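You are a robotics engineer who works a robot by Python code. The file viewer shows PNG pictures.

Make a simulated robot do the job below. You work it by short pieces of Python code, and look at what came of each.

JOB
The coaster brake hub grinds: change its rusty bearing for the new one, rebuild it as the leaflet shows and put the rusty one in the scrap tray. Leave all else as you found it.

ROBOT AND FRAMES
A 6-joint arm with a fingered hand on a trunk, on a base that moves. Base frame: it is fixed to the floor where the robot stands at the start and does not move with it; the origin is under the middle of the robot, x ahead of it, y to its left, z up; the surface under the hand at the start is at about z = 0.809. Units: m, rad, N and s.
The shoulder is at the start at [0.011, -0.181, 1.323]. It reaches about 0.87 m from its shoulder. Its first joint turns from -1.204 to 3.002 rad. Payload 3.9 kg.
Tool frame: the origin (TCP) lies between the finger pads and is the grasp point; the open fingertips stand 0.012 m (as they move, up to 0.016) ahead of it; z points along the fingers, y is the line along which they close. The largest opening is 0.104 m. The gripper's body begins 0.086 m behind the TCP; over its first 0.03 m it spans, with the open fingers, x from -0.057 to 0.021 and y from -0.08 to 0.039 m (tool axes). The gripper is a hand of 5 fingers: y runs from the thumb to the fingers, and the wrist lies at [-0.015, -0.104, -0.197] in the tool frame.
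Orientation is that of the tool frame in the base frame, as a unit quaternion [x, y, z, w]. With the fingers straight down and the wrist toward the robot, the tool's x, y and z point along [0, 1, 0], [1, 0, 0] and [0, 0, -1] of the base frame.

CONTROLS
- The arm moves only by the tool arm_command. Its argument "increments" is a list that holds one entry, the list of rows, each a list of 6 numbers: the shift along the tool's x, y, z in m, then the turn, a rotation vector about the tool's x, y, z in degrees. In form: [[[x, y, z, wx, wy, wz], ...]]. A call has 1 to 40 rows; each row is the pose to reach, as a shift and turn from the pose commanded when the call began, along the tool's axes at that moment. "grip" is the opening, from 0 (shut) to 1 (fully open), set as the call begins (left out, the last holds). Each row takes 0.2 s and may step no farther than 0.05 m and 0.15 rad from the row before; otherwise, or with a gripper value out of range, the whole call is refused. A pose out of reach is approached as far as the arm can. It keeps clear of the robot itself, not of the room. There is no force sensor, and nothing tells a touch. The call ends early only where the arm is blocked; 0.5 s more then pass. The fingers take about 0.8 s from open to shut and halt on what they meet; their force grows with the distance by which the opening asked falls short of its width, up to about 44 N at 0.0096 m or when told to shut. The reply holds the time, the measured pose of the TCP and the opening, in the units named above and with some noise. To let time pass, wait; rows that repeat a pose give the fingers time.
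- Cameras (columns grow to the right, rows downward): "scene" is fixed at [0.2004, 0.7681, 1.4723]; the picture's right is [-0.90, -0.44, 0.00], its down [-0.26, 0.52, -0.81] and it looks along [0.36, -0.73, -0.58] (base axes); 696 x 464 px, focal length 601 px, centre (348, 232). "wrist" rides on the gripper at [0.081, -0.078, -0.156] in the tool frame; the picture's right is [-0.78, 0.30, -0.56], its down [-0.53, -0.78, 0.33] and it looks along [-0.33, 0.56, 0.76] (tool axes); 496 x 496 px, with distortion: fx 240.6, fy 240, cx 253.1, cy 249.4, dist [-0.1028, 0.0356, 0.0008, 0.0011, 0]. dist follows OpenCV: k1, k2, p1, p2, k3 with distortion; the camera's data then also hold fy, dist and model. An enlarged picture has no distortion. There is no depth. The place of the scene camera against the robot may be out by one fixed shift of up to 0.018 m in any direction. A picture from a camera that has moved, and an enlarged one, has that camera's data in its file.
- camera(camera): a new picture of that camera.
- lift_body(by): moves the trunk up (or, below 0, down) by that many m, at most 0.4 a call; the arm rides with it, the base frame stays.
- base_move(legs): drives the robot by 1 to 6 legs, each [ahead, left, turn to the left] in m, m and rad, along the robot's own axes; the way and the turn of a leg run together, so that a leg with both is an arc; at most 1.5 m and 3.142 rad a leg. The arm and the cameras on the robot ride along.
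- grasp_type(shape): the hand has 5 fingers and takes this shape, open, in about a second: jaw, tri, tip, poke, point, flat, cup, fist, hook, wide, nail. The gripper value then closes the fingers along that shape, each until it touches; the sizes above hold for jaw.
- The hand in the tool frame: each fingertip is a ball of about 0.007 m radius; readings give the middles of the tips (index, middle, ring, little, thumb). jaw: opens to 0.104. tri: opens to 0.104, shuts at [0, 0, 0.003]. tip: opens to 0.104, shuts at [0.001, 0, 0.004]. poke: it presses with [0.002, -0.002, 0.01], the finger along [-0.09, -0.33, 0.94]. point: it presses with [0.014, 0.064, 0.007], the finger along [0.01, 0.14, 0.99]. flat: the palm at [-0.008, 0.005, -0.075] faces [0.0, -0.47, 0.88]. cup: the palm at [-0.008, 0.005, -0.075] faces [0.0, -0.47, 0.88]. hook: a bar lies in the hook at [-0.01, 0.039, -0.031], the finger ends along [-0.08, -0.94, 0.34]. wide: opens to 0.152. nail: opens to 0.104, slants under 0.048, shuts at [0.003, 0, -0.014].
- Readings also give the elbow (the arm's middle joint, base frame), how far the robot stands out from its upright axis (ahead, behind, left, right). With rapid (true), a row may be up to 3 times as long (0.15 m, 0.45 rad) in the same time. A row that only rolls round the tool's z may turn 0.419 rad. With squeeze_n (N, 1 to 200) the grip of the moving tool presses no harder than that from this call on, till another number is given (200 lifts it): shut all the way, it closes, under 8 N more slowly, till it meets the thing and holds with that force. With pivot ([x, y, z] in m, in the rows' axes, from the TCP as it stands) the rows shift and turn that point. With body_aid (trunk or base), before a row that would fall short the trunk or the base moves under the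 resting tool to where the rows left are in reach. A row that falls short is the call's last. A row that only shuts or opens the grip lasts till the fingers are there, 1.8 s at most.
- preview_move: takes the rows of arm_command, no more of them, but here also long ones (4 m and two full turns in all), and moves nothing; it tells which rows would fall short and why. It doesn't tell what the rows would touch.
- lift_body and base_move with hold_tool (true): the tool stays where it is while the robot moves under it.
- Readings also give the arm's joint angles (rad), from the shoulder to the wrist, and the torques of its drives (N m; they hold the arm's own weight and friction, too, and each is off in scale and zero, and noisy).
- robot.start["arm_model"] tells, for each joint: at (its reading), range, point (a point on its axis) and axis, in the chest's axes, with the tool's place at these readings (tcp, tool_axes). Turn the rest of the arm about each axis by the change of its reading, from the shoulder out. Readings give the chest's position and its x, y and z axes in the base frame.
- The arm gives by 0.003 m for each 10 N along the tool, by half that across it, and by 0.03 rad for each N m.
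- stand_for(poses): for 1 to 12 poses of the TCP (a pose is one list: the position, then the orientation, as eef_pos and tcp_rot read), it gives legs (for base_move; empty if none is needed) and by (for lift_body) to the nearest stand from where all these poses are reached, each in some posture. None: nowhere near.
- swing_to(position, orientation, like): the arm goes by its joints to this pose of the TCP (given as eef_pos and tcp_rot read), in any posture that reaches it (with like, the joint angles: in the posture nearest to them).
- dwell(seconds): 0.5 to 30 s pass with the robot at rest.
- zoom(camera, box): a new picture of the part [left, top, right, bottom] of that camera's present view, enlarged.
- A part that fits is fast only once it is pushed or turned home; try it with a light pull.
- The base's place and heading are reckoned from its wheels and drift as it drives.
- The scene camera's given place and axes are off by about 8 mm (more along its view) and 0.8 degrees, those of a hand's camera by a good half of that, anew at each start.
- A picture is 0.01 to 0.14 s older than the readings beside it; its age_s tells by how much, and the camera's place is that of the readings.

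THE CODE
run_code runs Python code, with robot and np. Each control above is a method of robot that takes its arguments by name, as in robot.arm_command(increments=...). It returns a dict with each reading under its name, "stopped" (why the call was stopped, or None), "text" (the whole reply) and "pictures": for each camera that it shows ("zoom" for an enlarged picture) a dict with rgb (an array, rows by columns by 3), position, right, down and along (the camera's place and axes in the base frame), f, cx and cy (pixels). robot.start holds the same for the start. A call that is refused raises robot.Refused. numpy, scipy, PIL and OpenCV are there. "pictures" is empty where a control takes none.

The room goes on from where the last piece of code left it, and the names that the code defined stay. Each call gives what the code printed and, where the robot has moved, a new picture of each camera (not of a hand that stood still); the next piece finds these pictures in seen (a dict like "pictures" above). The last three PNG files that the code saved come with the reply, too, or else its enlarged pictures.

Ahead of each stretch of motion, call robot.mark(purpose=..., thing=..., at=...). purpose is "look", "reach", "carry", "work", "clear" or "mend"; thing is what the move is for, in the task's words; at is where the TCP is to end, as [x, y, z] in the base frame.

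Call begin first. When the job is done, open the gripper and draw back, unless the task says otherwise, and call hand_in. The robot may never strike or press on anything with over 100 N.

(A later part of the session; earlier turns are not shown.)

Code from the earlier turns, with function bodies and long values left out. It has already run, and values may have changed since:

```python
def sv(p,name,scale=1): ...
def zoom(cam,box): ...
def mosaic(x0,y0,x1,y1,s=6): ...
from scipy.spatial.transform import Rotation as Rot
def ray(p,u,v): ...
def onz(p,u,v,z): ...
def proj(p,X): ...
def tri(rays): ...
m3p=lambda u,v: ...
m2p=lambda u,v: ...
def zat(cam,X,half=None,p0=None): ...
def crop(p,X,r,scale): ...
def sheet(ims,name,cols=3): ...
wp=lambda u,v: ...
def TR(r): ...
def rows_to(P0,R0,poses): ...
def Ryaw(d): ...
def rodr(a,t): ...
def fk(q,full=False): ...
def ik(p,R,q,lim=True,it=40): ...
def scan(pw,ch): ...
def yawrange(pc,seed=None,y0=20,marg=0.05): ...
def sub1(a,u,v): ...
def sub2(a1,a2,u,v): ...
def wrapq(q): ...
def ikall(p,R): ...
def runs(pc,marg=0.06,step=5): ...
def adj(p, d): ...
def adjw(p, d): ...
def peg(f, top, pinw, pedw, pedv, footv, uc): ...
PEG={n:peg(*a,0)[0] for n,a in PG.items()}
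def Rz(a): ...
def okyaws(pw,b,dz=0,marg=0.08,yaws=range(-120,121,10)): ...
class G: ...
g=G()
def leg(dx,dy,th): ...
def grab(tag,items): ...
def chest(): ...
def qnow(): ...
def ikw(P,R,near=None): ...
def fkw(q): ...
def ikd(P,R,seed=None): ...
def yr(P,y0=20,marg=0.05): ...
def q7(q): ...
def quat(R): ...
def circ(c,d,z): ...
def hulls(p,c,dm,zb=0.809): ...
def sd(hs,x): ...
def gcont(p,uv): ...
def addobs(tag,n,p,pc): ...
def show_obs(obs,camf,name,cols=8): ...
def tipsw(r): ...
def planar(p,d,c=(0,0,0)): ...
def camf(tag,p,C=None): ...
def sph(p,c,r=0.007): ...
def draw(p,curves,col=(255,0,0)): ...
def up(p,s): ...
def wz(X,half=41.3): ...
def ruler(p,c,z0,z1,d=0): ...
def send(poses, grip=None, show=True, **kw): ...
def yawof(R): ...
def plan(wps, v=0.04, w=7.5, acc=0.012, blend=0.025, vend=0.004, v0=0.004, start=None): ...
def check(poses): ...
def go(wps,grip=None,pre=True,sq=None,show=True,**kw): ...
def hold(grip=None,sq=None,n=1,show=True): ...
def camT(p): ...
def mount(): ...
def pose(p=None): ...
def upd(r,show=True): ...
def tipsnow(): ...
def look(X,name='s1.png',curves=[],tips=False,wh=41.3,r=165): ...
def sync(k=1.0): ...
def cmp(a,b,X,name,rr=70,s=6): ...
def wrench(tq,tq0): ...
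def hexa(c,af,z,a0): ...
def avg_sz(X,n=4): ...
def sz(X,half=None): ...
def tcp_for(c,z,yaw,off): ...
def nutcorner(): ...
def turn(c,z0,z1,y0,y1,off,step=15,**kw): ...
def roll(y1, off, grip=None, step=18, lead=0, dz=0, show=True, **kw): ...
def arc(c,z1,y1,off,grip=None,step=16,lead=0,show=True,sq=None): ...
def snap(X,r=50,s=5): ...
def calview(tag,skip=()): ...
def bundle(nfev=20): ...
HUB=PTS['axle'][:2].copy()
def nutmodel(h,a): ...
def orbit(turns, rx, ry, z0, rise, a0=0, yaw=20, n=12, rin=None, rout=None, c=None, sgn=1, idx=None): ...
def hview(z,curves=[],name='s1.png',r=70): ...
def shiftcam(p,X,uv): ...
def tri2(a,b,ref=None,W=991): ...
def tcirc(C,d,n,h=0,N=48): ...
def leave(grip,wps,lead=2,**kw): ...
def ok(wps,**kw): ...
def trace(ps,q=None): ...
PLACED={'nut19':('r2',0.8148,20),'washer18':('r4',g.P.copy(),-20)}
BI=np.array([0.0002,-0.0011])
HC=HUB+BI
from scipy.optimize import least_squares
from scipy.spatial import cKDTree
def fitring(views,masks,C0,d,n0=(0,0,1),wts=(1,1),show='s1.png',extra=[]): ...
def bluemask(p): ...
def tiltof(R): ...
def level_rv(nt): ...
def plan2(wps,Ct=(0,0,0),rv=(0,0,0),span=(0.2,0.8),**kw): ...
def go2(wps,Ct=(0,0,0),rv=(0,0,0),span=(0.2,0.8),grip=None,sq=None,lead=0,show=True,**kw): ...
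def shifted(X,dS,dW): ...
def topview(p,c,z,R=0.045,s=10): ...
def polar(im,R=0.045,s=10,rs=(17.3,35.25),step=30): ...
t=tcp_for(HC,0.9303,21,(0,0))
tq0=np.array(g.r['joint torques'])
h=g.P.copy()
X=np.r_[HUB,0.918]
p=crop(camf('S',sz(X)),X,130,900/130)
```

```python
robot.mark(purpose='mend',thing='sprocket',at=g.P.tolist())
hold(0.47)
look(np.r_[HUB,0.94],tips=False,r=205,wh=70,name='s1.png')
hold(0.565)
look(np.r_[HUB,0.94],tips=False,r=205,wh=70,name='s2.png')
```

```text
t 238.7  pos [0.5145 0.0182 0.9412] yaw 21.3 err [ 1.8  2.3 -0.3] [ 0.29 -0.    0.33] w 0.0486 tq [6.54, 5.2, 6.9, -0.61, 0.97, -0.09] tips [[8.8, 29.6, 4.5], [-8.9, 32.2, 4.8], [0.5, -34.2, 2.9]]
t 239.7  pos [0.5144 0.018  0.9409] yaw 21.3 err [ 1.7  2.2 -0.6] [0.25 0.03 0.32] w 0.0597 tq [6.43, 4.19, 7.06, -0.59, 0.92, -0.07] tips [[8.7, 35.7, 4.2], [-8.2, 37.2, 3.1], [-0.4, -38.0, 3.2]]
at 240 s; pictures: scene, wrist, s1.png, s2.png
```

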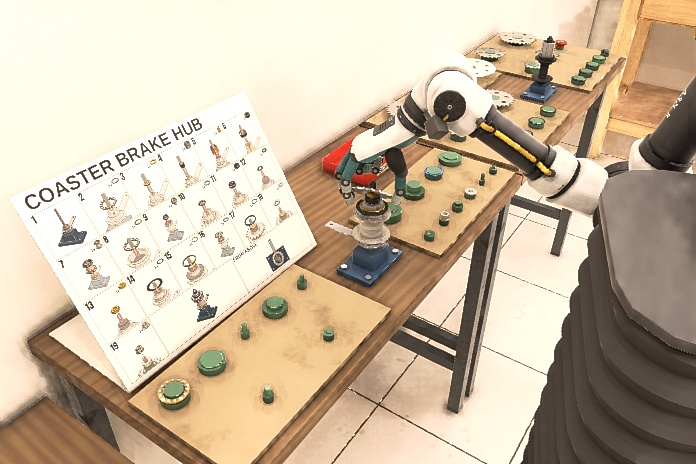

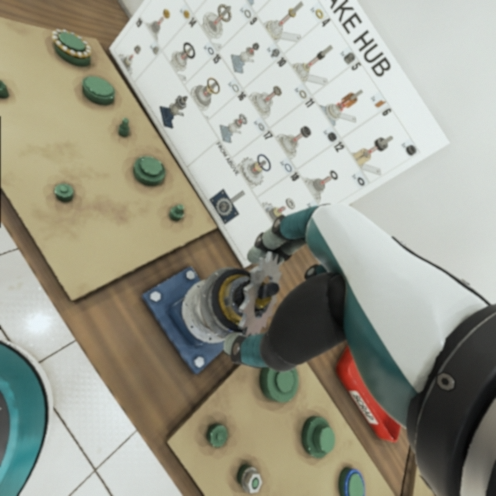

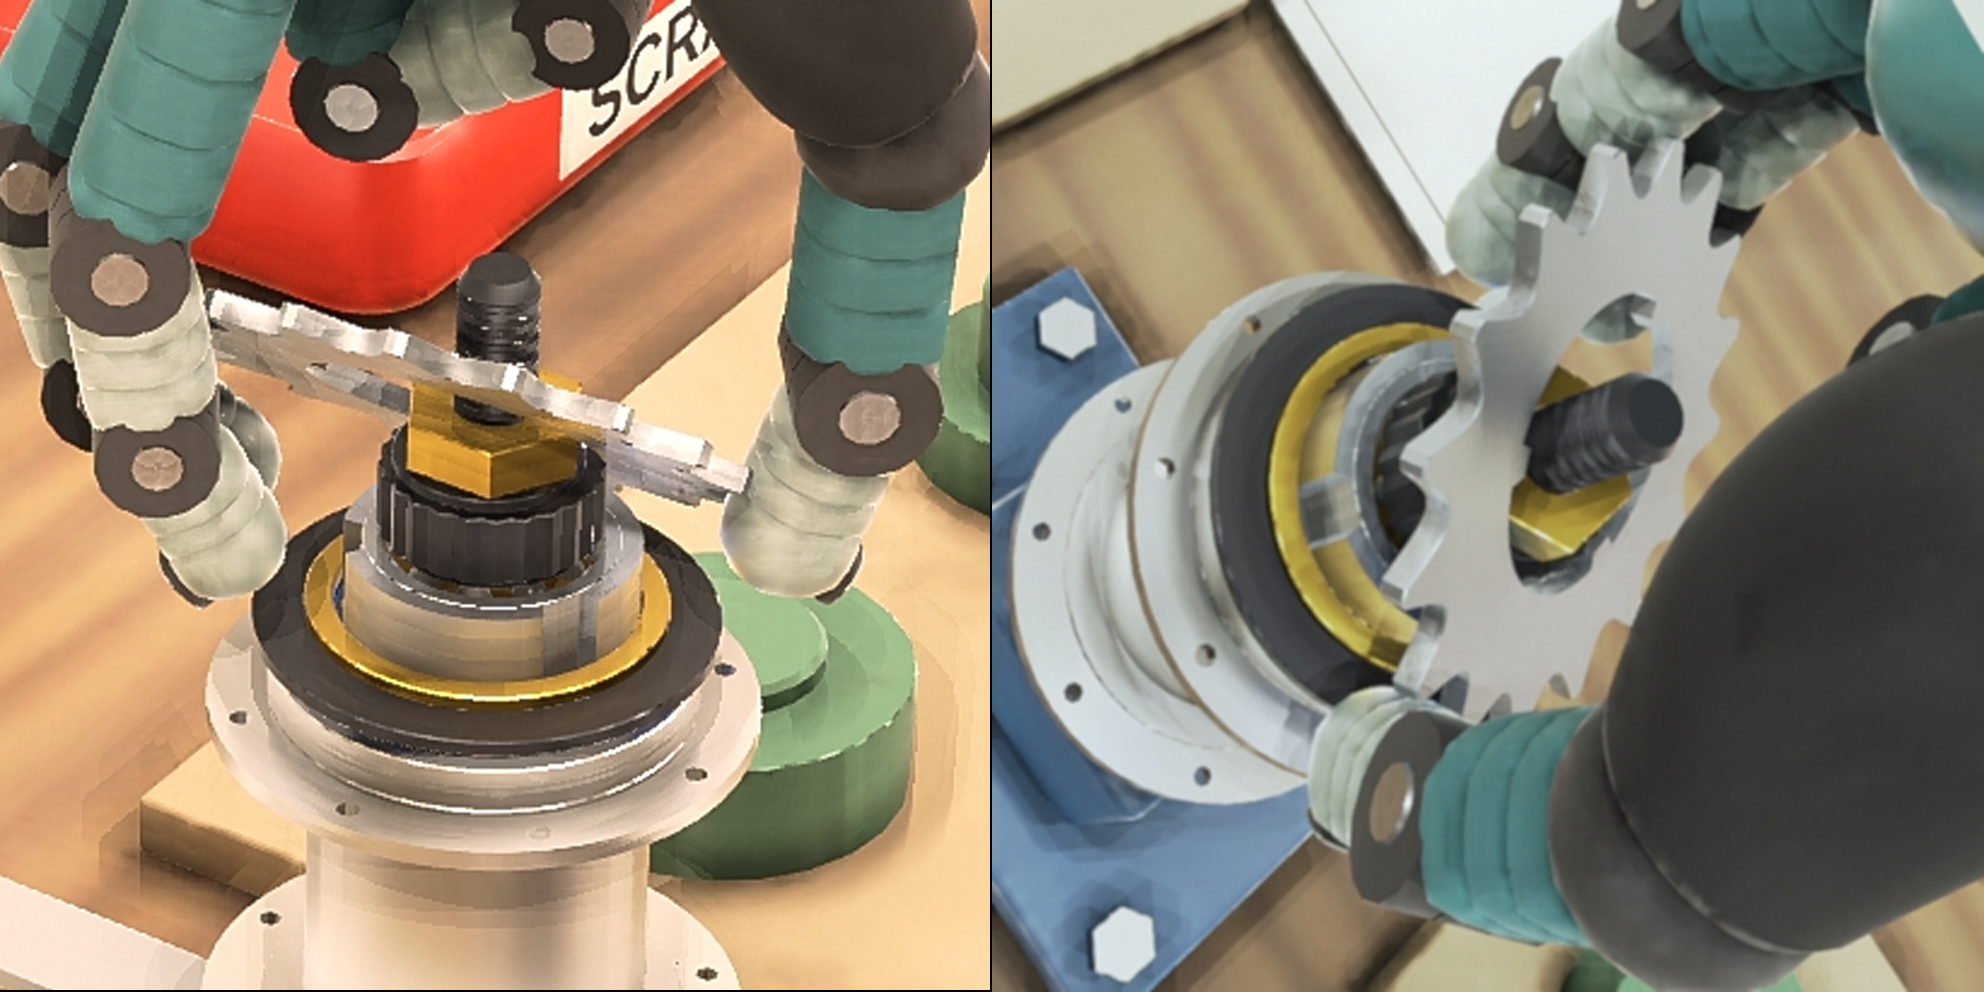

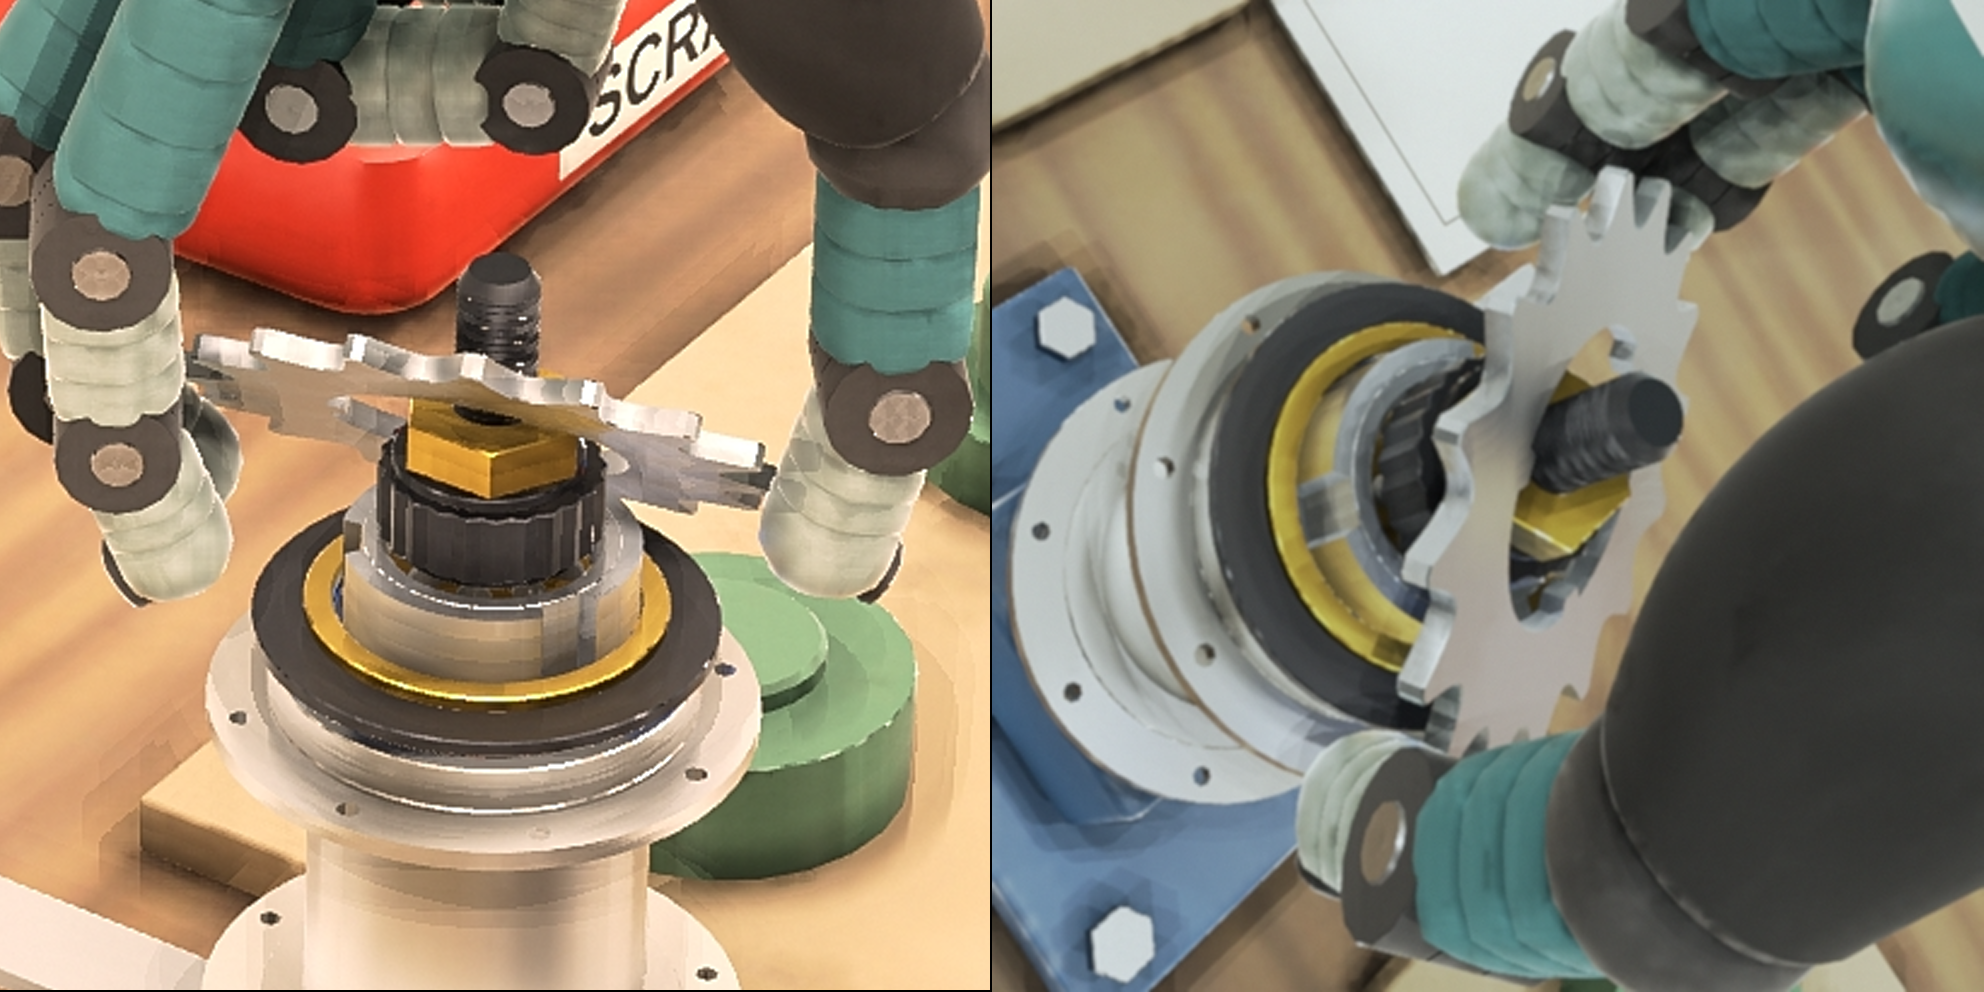

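```python
def fitpts(sets,C0,n0,views=None,show='s1.png',extra=None,W=991,fixn=False):
    # sets: (view index, diameter, height along the normal, [points in sheet pixels])
    views=views or g.views
    def mdl(x):
        n=np.array(n0,float) if fixn else np.array([x[3],x[4],1.]);return x[:3],n/np.linalg.norm(n)
    def res(x):
        C,n=mdl(x);o=[]
        for vi,d,hh,q in sets:
            p=views[vi];q=np.array(q,float)-[W*vi,0];u=proj(p,tcirc(C,d,n,hh,N=1440));s=p['f']/((C-p['position'])@np.array(p['along']))/1e3
            dd,i=cKDTree(u).query(q);tg=u[(i+1)%len(u)]-u[i-1];tg/=np.linalg.norm(tg,axis=1)[:,None]
            o.append(((q-u[i])[:,0]*tg[:,1]-(q-u[i])[:,1]*tg[:,0])/s)
        return np.concatenate(o)
    x0=np.r_[C0,n0[0]/n0[2],n0[1]/n0[2]]
    s=least_squares(lambda d:res(x0+d*np.array([1e-3]*3+[0.03]*2)),np.zeros(5)+1e-3,diff_step=None,jac=lambda d:np.stack([(res(x0+(d+e*0.05)*np.array([1e-3]*3+[0.03]*2))-res(x0+(d-e*0.05)*np.array([1e-3]*3+[0.03]*2)))/0.1 for e in np.eye(5)],1),loss='soft_l1',f_scale=0.5)
    C,n=mdl(x0+s.x*np.array([1e-3]*3+[0.03]*2))
    if show:
        cs=[tcirc(C,d,n,hh) for d,hh in (extra or sorted({(d,hh) for _,d,hh,_ in sets}))]
        sheet([draw(p,cs,(255,255,0)) for p in views],show)
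    return C,n,np.sqrt((s.fun**2).mean())
sets=[(0,0.0705,0,[(203,340),(258,331),(355,338),(470,356),(590,385),(695,414),(762,443)]),
      (1,0.0705,0,[(1615,168),(1660,182),(1705,228),(1695,305),(1560,208),(1505,315),(1458,430),(1428,565),(1422,685),(1460,750),(1585,695),(1660,535)])]
C,n,e=fitpts(sets,np.r_[HUB,0.95],np.array([0,0,1.])-0.8*g.R[:,0],extra=[(0.0705,0),(0.035,0),(0.035,-0.003)])
print(C,n,e,'rel hub, tool axes',g.R.T@(C-np.r_[HUB,0.95])*1e3,g.R.T@n)
```

```text
[0.5183 0.0119 0.9472] [ 0.128  -0.6566  0.7433] 0.7572264200958327 rel hub, tool axes [-6.794   3.552   2.8453] [-0.6588 -0.1158 -0.7433]
at 240 s; pictures: s1.png
```

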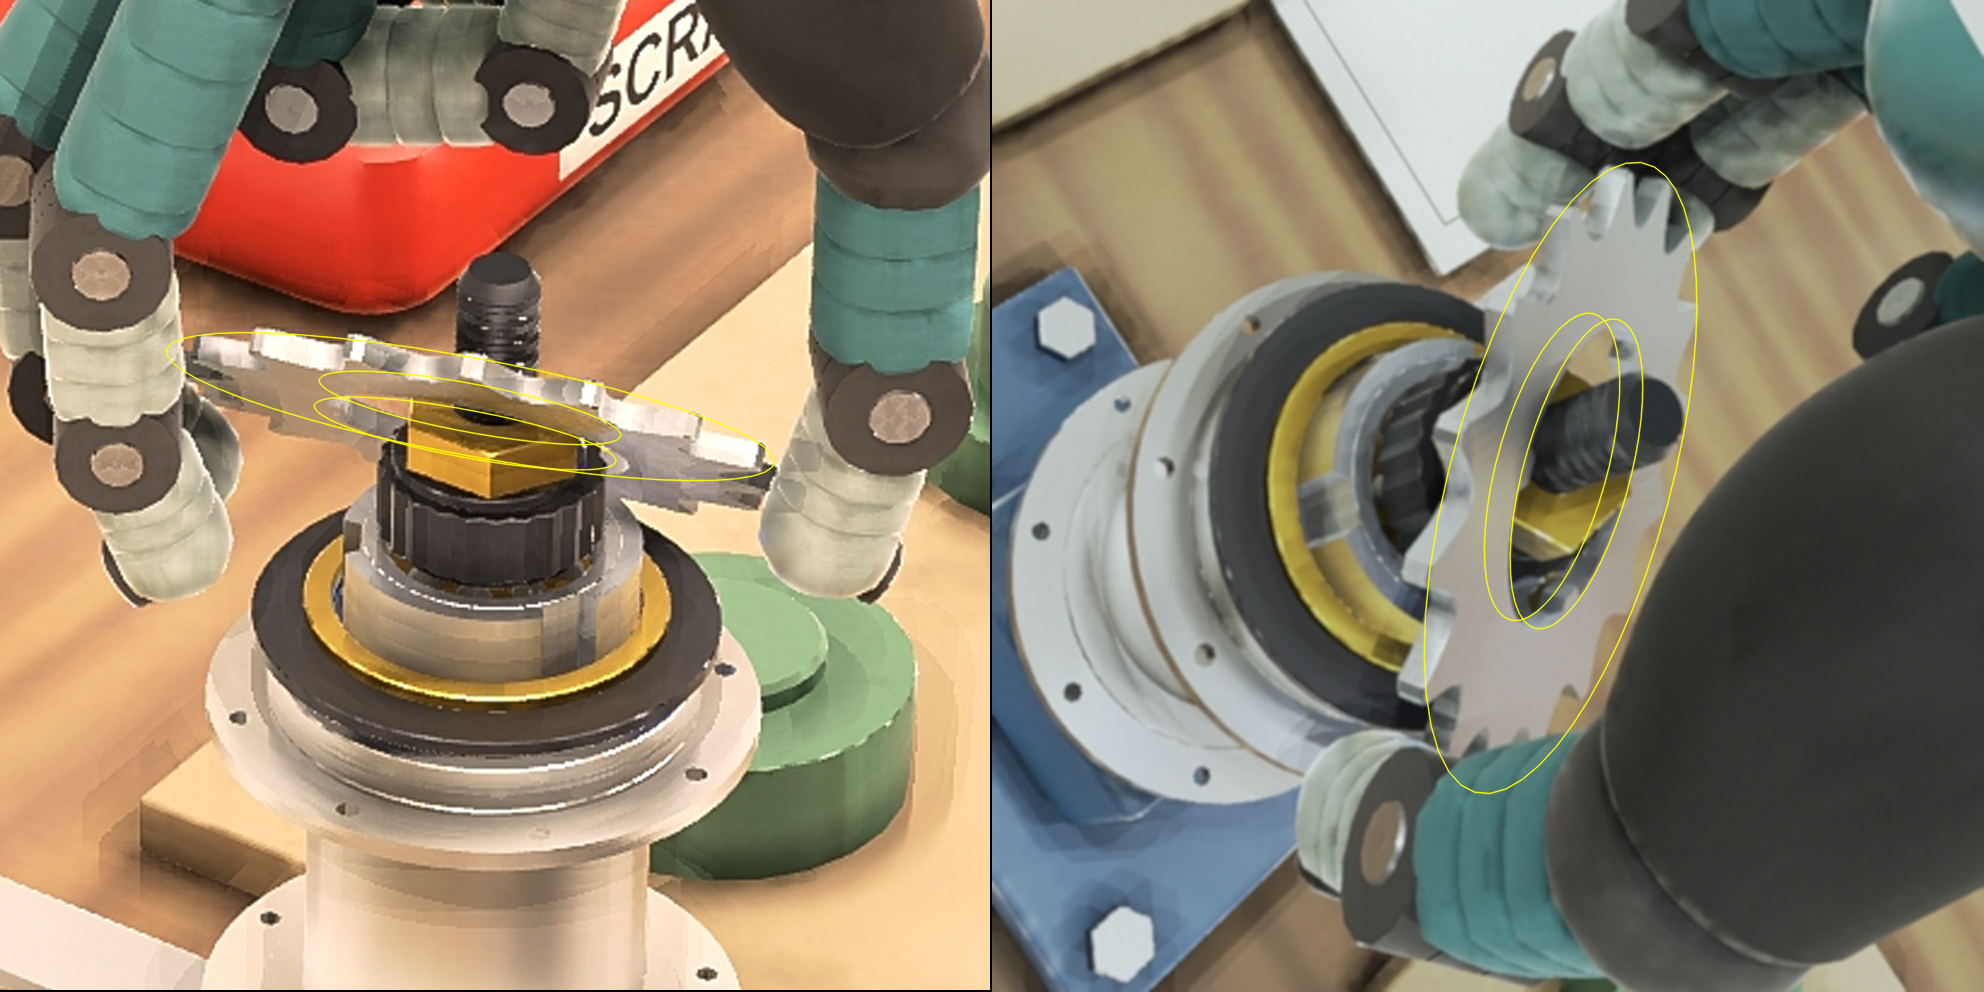

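```python
t=g.P+g.R@[0,-0.0015,0]
send([(t,g.R)]*2,grip=0.76)
look(np.r_[HUB,0.935],tips=False,r=205,wh=70,name='s1.png')
```

```text
t 240.3  pos [0.5108 0.0164 0.9403] yaw 21.3 err [-0.5  1.  -1.2] [ 0.24 -0.01  0.29] w 0.0802 tq [6.0, 4.89, 6.97, -0.55, 0.97, -0.09] tips [[9.4, 46.1, 4.0], [-8.6, 45.7, 4.4], [-0.9, -47.1, 2.5]]
at 240 s; pictures: scene, wrist, s1.png
```

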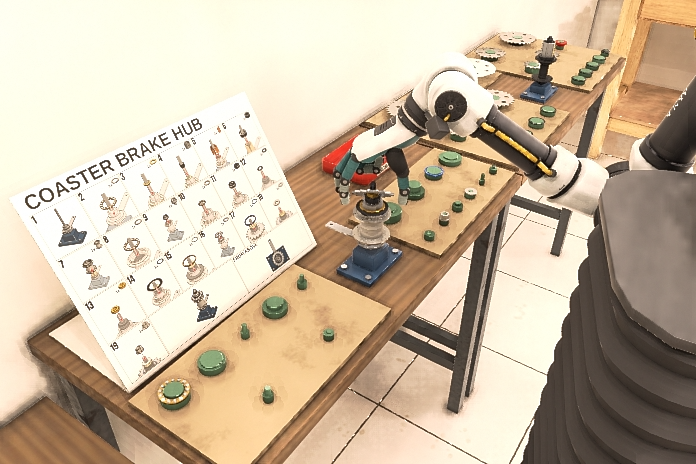

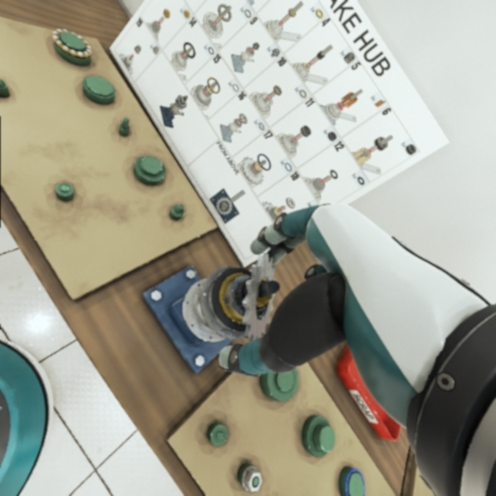

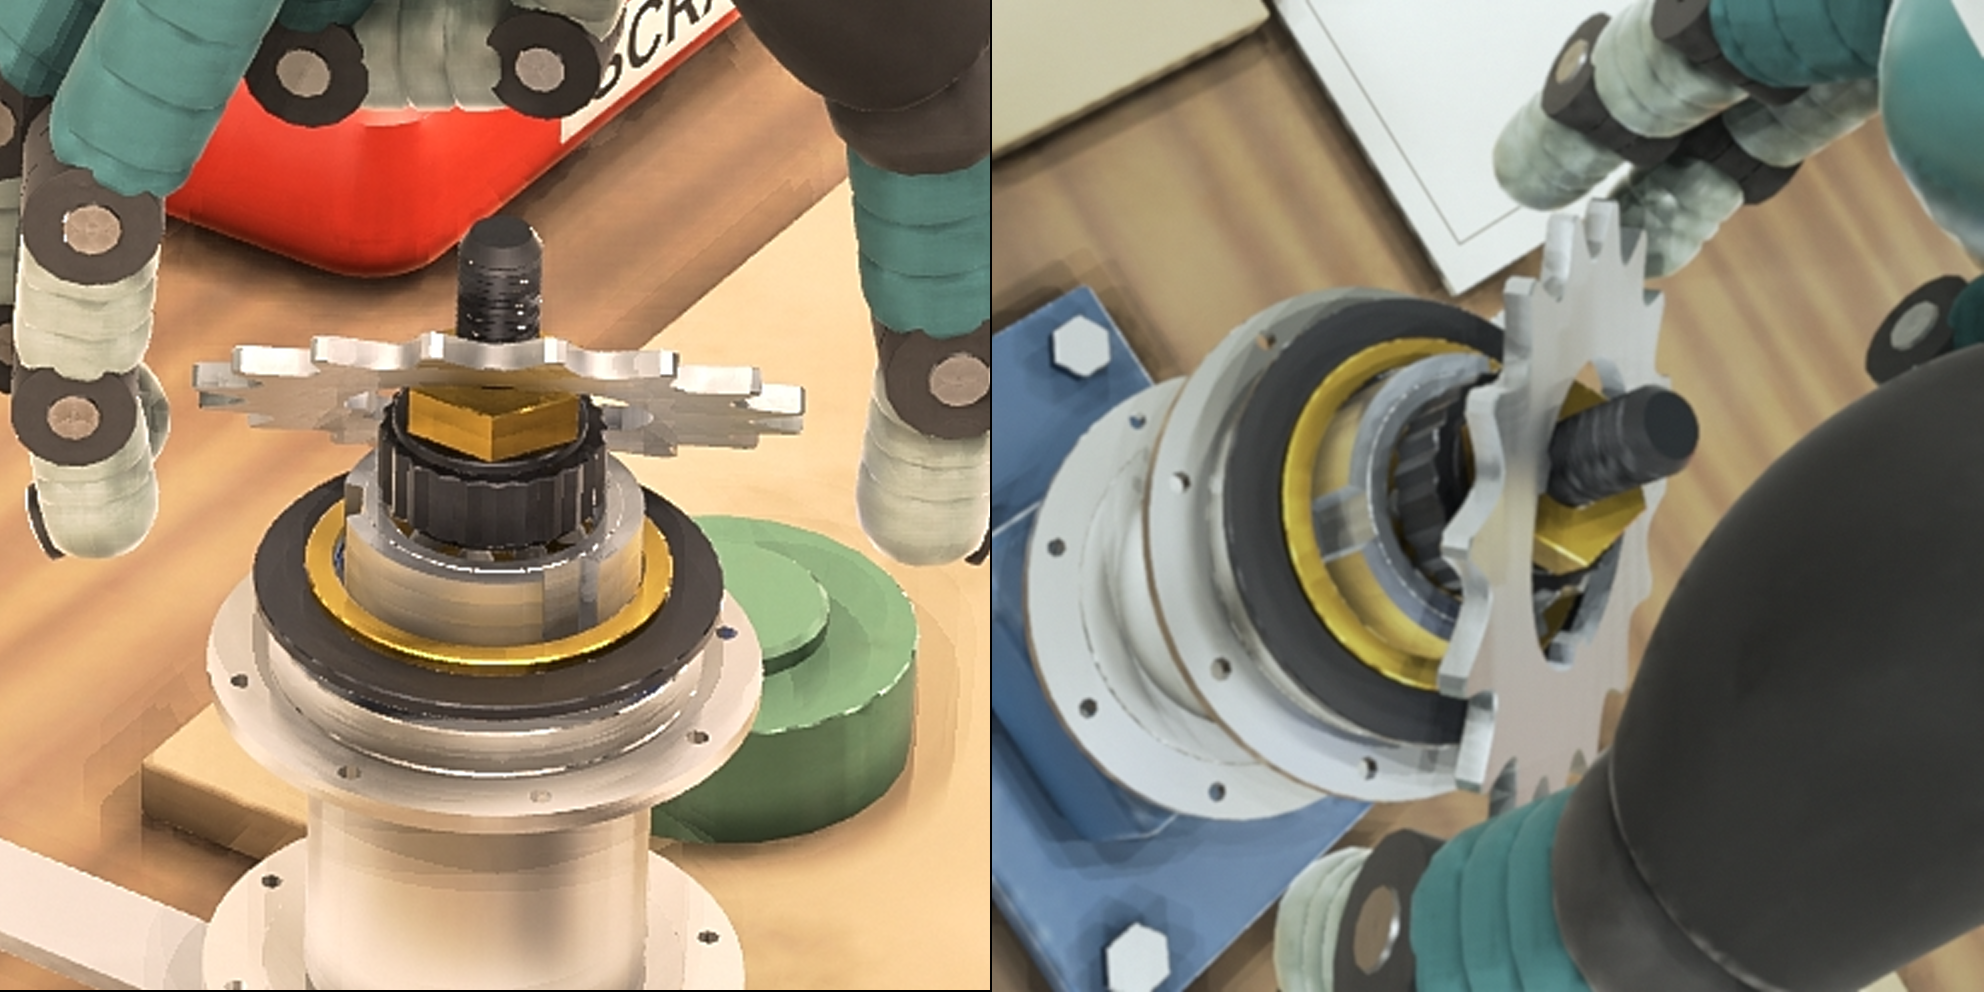

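```python
sets=[(0,0.0705,0,[(200,365),(243,347),(320,338),(433,335),(553,340),(668,352),(757,369),(801,387)]),
      (1,0.0705,0,[(1612,203),(1640,231),(1662,293),(1572,219),(1528,282),(1495,392),(1471,542),(1467,680),(1485,778),(1650,565),(1622,688)])]
C,n,e=fitpts(sets,np.r_[HUB,0.948],np.array([0,0,1.])-0.8*g.R[:,0],extra=[(0.0705,0),(0.035,0),(0.035,-0.003)])
print(C,n,e,'rel hub, tool axes',g.R.T@(C-np.r_[HUB,0.95])*1e3,g.R.T@n)
Rt=g.R@Rot.from_rotvec(-level_rv(g.R.T@n)).as_matrix();print(Rt[:,2],n)
Pt=C-0.0015*n-Rt@[0,0,0.004]
ps=[(g.P+(Pt-g.P)*a,g.R@Rot.from_rotvec(-level_rv(g.R.T@n)*a).as_matrix()) for a in np.linspace(0,1,9)[1:]]
print(trace(ps)[:3],trace(ps)[3][-1],check(ps))
```

```text
[0.5145 0.0097 0.9444] [ 0.2579 -0.6151  0.7451] 0.4302341049232307 rel hub, tool axes [-7.4914 -0.6828  5.5995] [-0.6667  0.0203 -0.7451]
[-0.2579  0.6151 -0.7451] [ 0.2579 -0.6151  0.7451]
(np.float64(1.7692605993799933e-05), np.float64(0.15769826821771502), np.float64(1.150932969761715)) [ 0.0923  0.674   1.779   1.3411 -1.1509  0.1757] None
at 240 s; pictures: scene, wrist, s1.png
```

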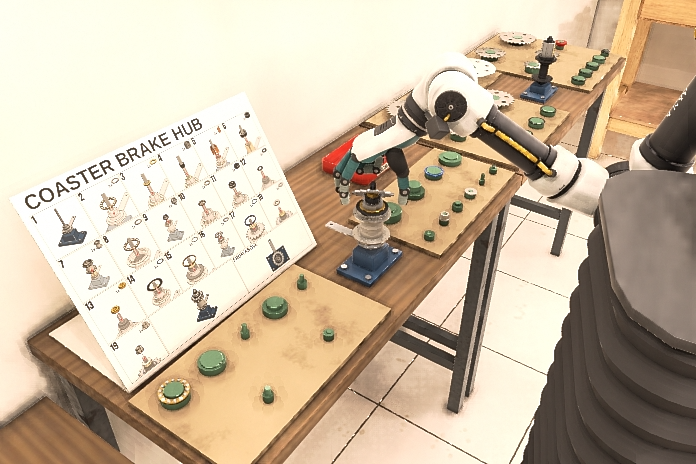

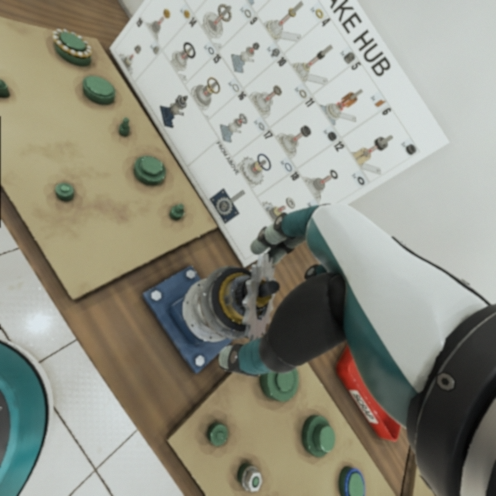

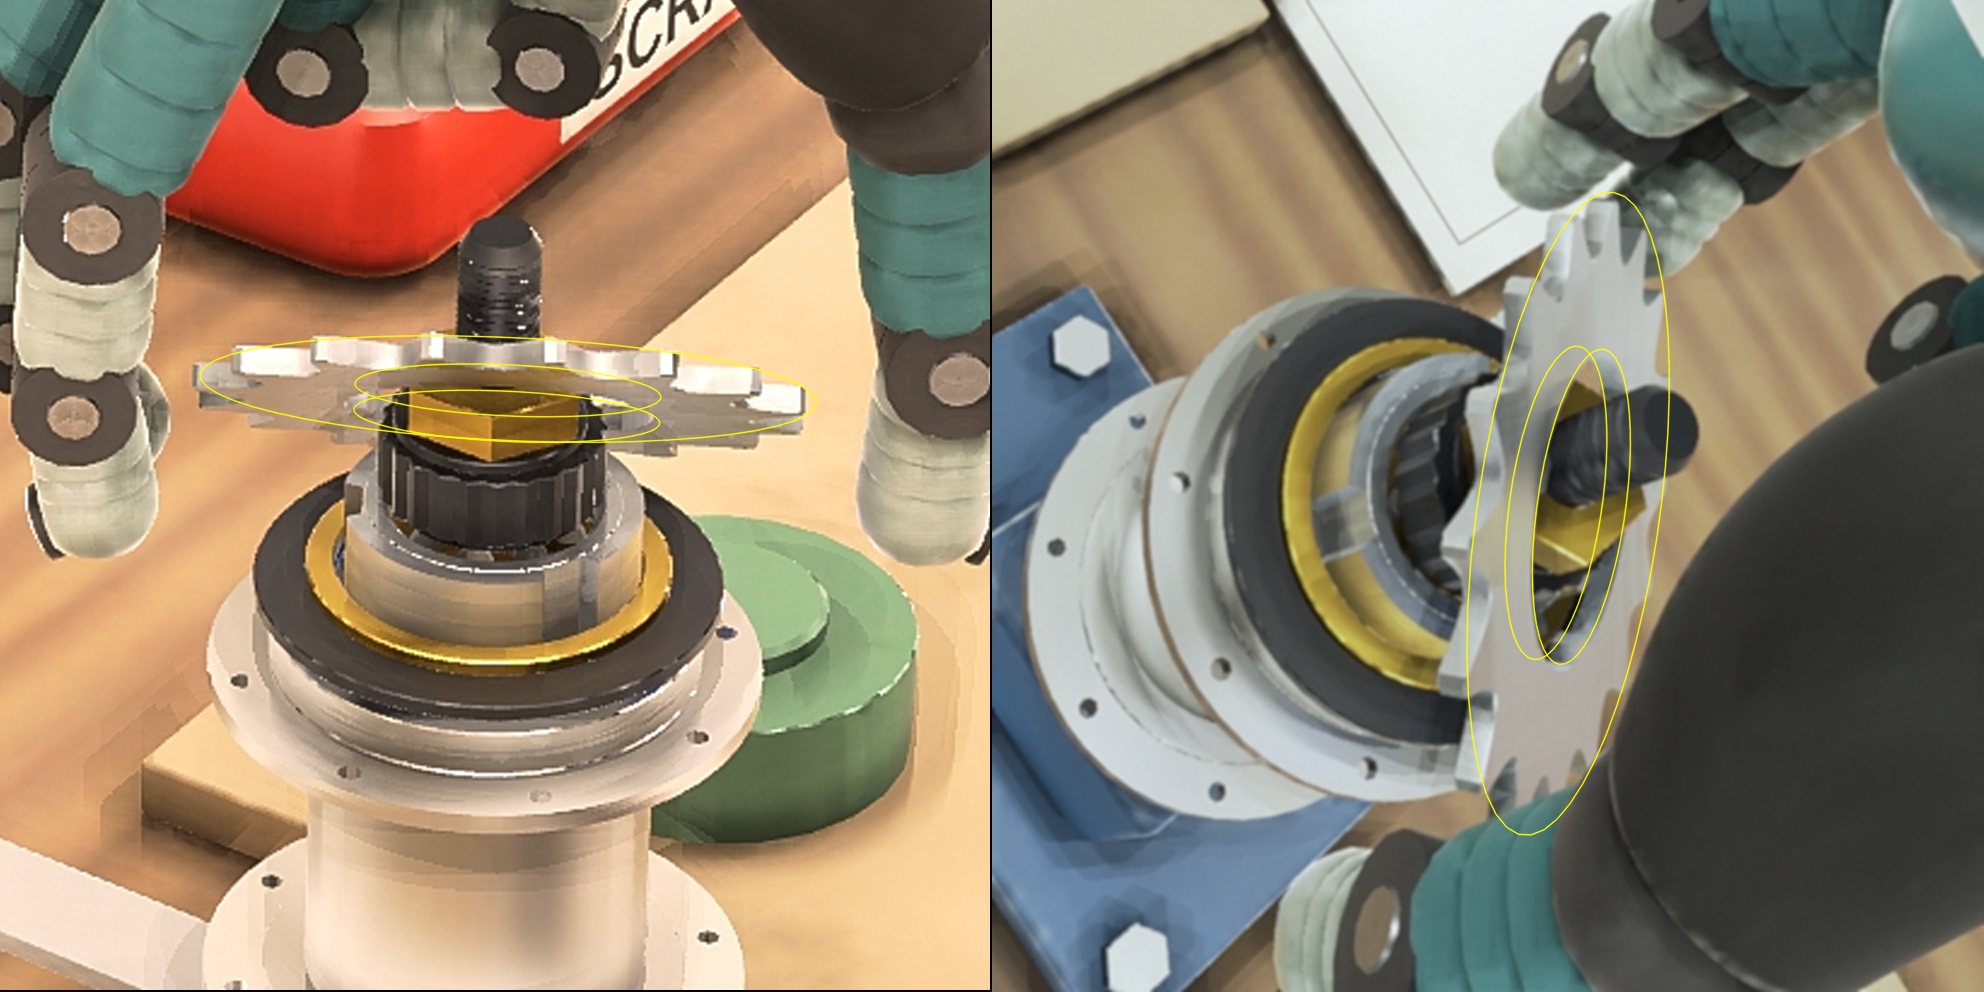

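```python
Cs=C+g.R@[0,0.001,0]-0.0015*n;rvS=-level_rv(g.R.T@n)
Rt=g.R@Rot.from_rotvec(rvS).as_matrix();Pt=Cs-Rt@[0,0,0.004]+np.r_[BI,0]
robot.mark(purpose='mend',thing='sprocket',at=Pt.tolist())
def ease(n):
    t=np.arange(1,n+1)/n;return 0.4*t+0.6*(0.5-0.5*np.cos(np.pi*t))
def glide(P1,R1,n,piv=(0,0,0),**kw):
    piv=np.array(piv,float);a0=g.P+g.R@piv;a1=P1+R1@piv;rv=Rot.from_matrix(g.R.T@R1).as_rotvec();ps=[]
    for a in ease(n):
        R=g.R@Rot.from_rotvec(rv*a).as_matrix();ps.append((a0+(a1-a0)*a-R@piv,R))
    return ps
send(glide(Pt,Rt,8))
look(Cs,tips=True,r=205,wh=70)
```

```text
t 242.4  pos [0.5164 0.0086 0.9478] yaw 21.5 err [0.1 1.1 1.5] [-0.1   0.03  0.02] w 0.0802 tq [6.08, 13.66, 6.28, -0.06, 0.84, -0.09] tips [[9.4, 46.1, 4.0], [-8.6, 45.7, 4.4], [-0.5, -48.2, 2.5]]
at 242 s; pictures: scene, wrist, s1.png
```

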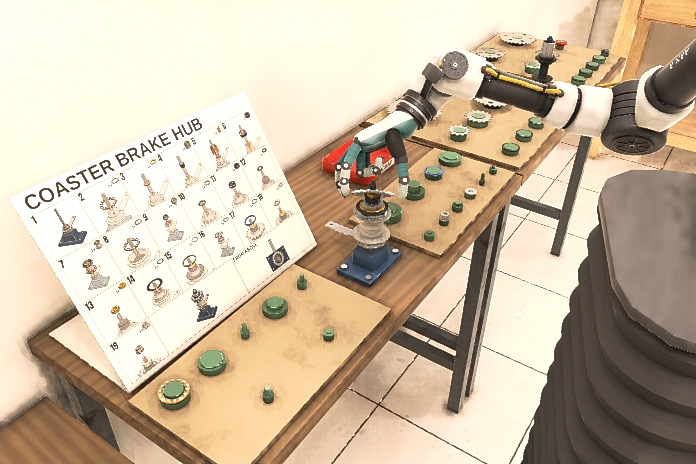

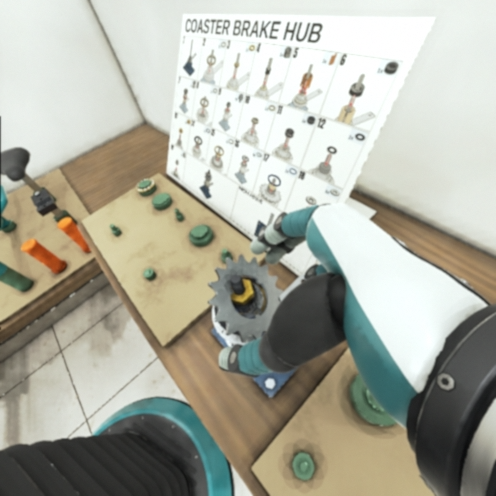

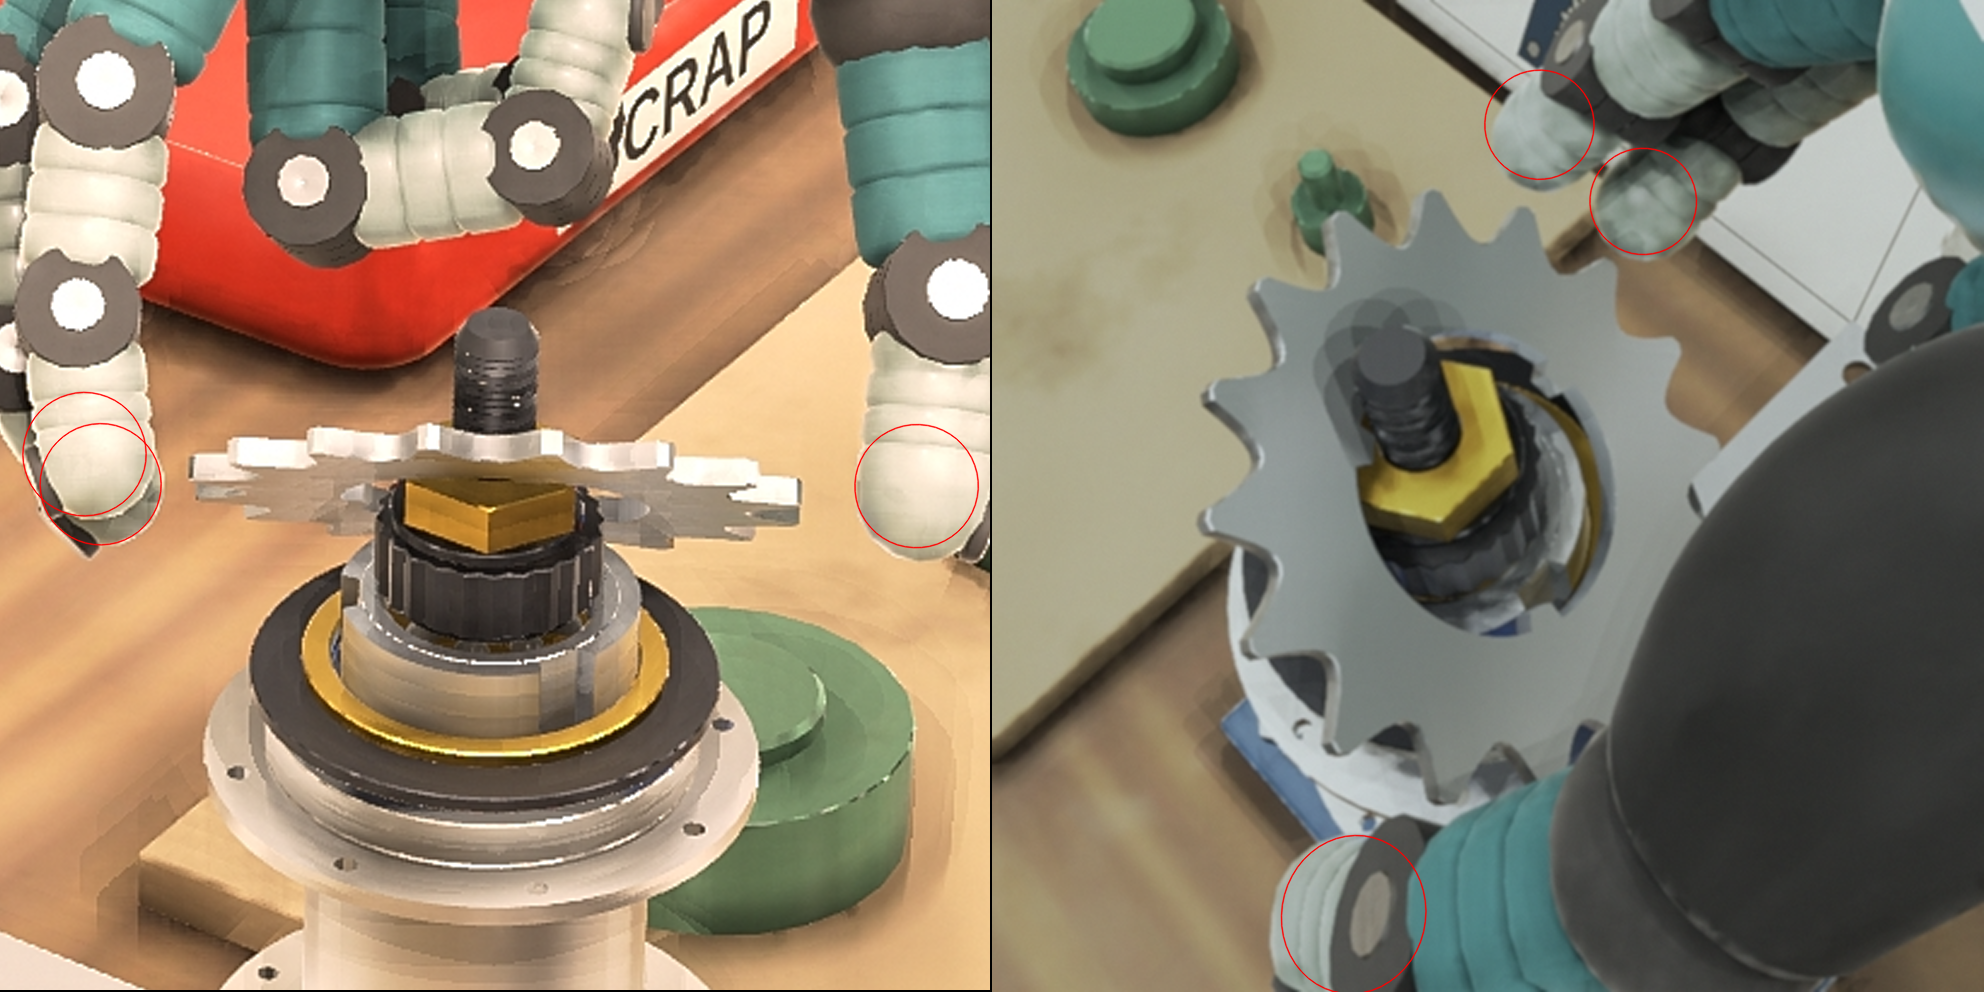

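```python
t=g.P+g.R@[0,0.001,0.0016]
send([(t,g.R)],show=False)
hold(0.575,4)
look(Cs,tips=True,r=205,wh=70)
```

```text
t 244.8  pos [0.5158 0.0105 0.9465] yaw 21.4 err [-1.   1.7  1.5] [-0.12  0.02 -0.02] w 0.0594 tq [6.55, 13.53, 6.05, 0.07, 0.8, -0.1] tips [[8.6, 35.2, 4.4], [-9.7, 37.1, 4.0], [-0.3, -37.8, 2.8]]
at 245 s; pictures: scene, wrist, s1.png
```

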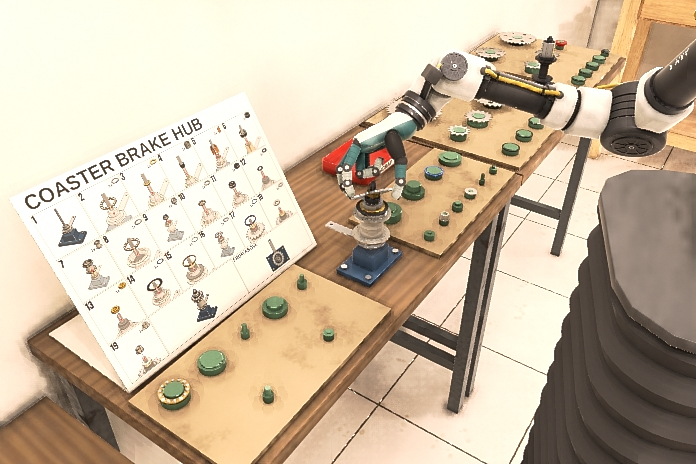

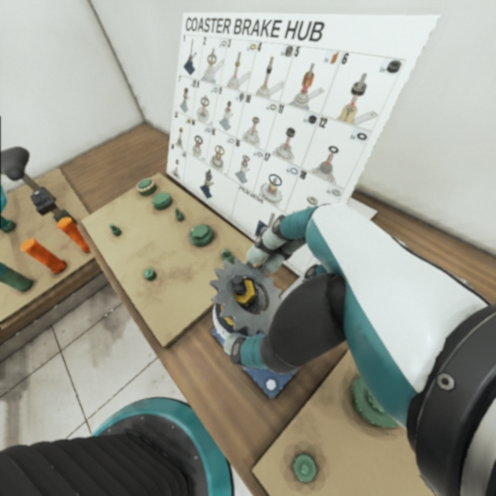

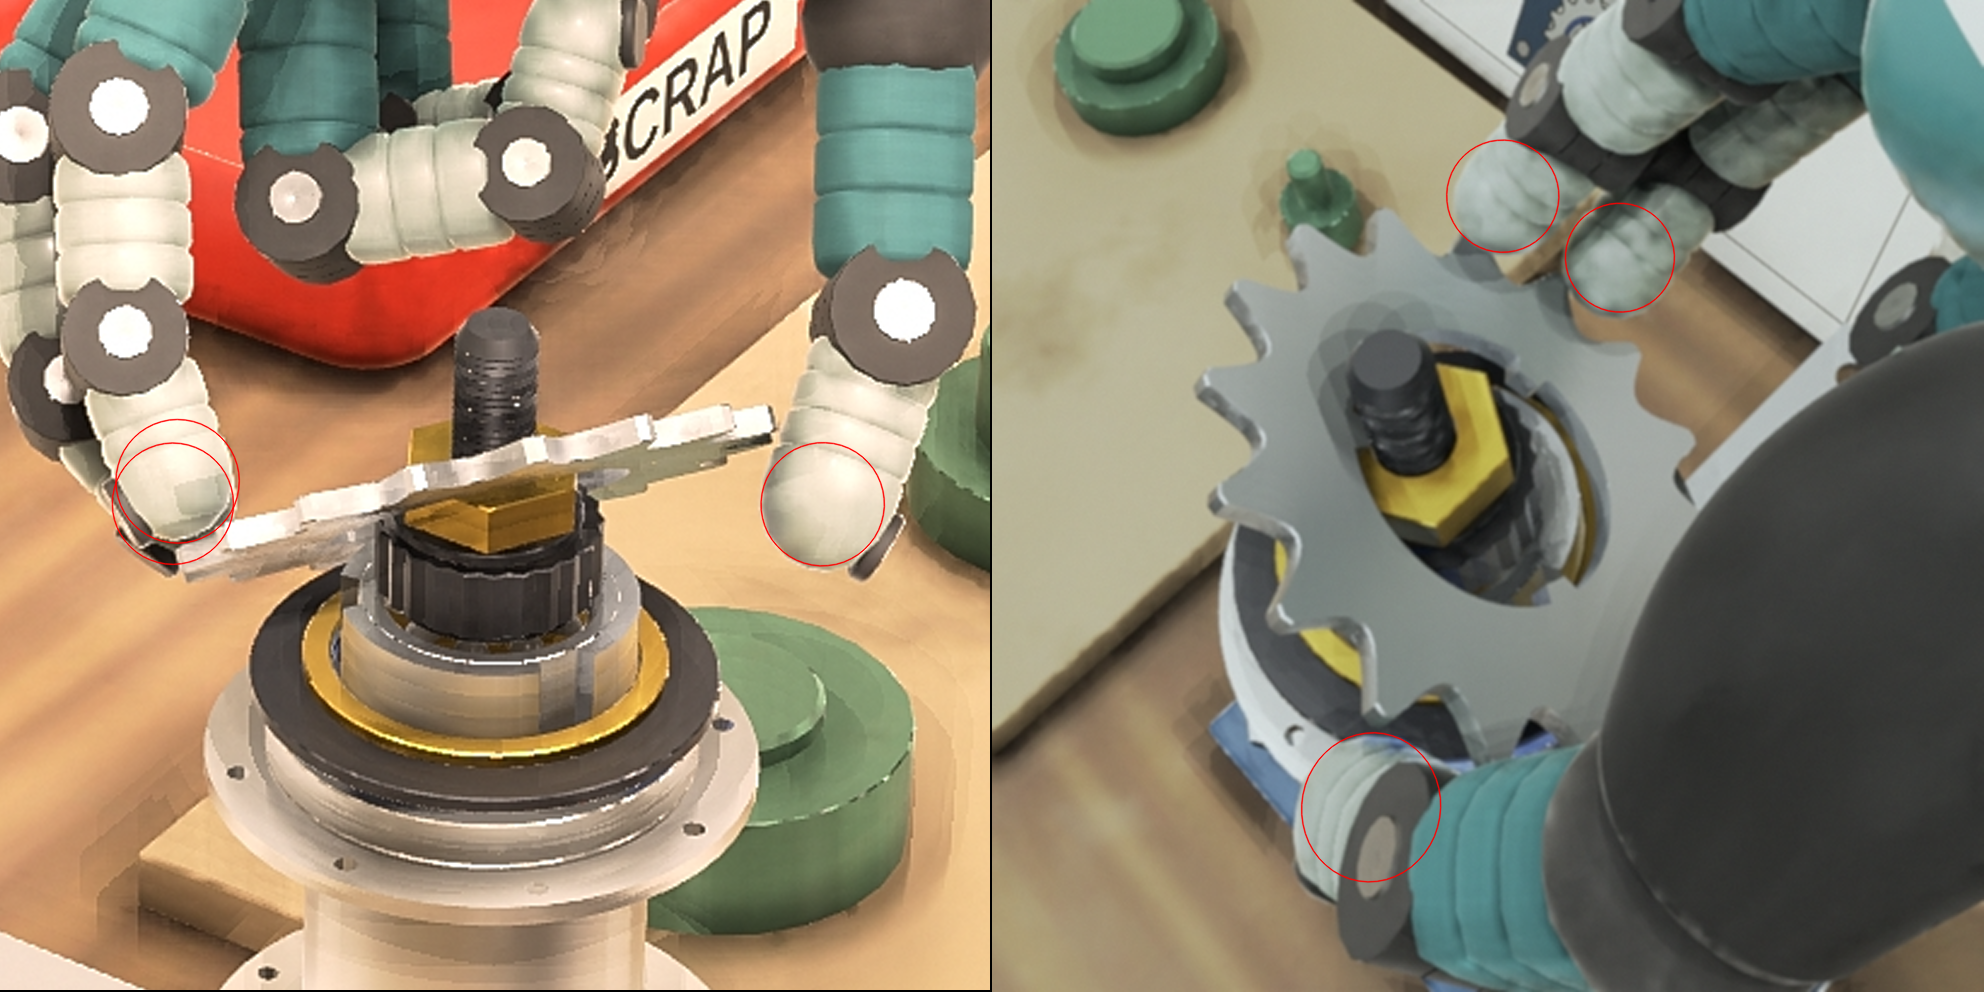

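```python
R21=Ryaw(21)
t=tcp_for(HC,0.931,21,(0.016,0))
robot.mark(purpose='mend',thing='sprocket',at=t.tolist())
send([(g.P,g.R)]*2+glide(t,R21,8),grip=0.78,squeeze_n=10)
look(np.r_[HUB,0.938],tips=True,r=205,wh=70)
```

```text
t 247.4  pos [0.5178 0.0003 0.9324] yaw 20.9 err [-0.6 -0.7  1.4] [ 0.01  0.02 -0.09] w 0.0815 tq [6.77, 5.25, 7.28, -0.68, 0.76, -0.07] tips [[9.2, 46.4, 3.9], [-8.7, 46.7, 4.7], [-0.5, -48.4, 2.9]]
at 247 s; pictures: scene, wrist, s1.png
```

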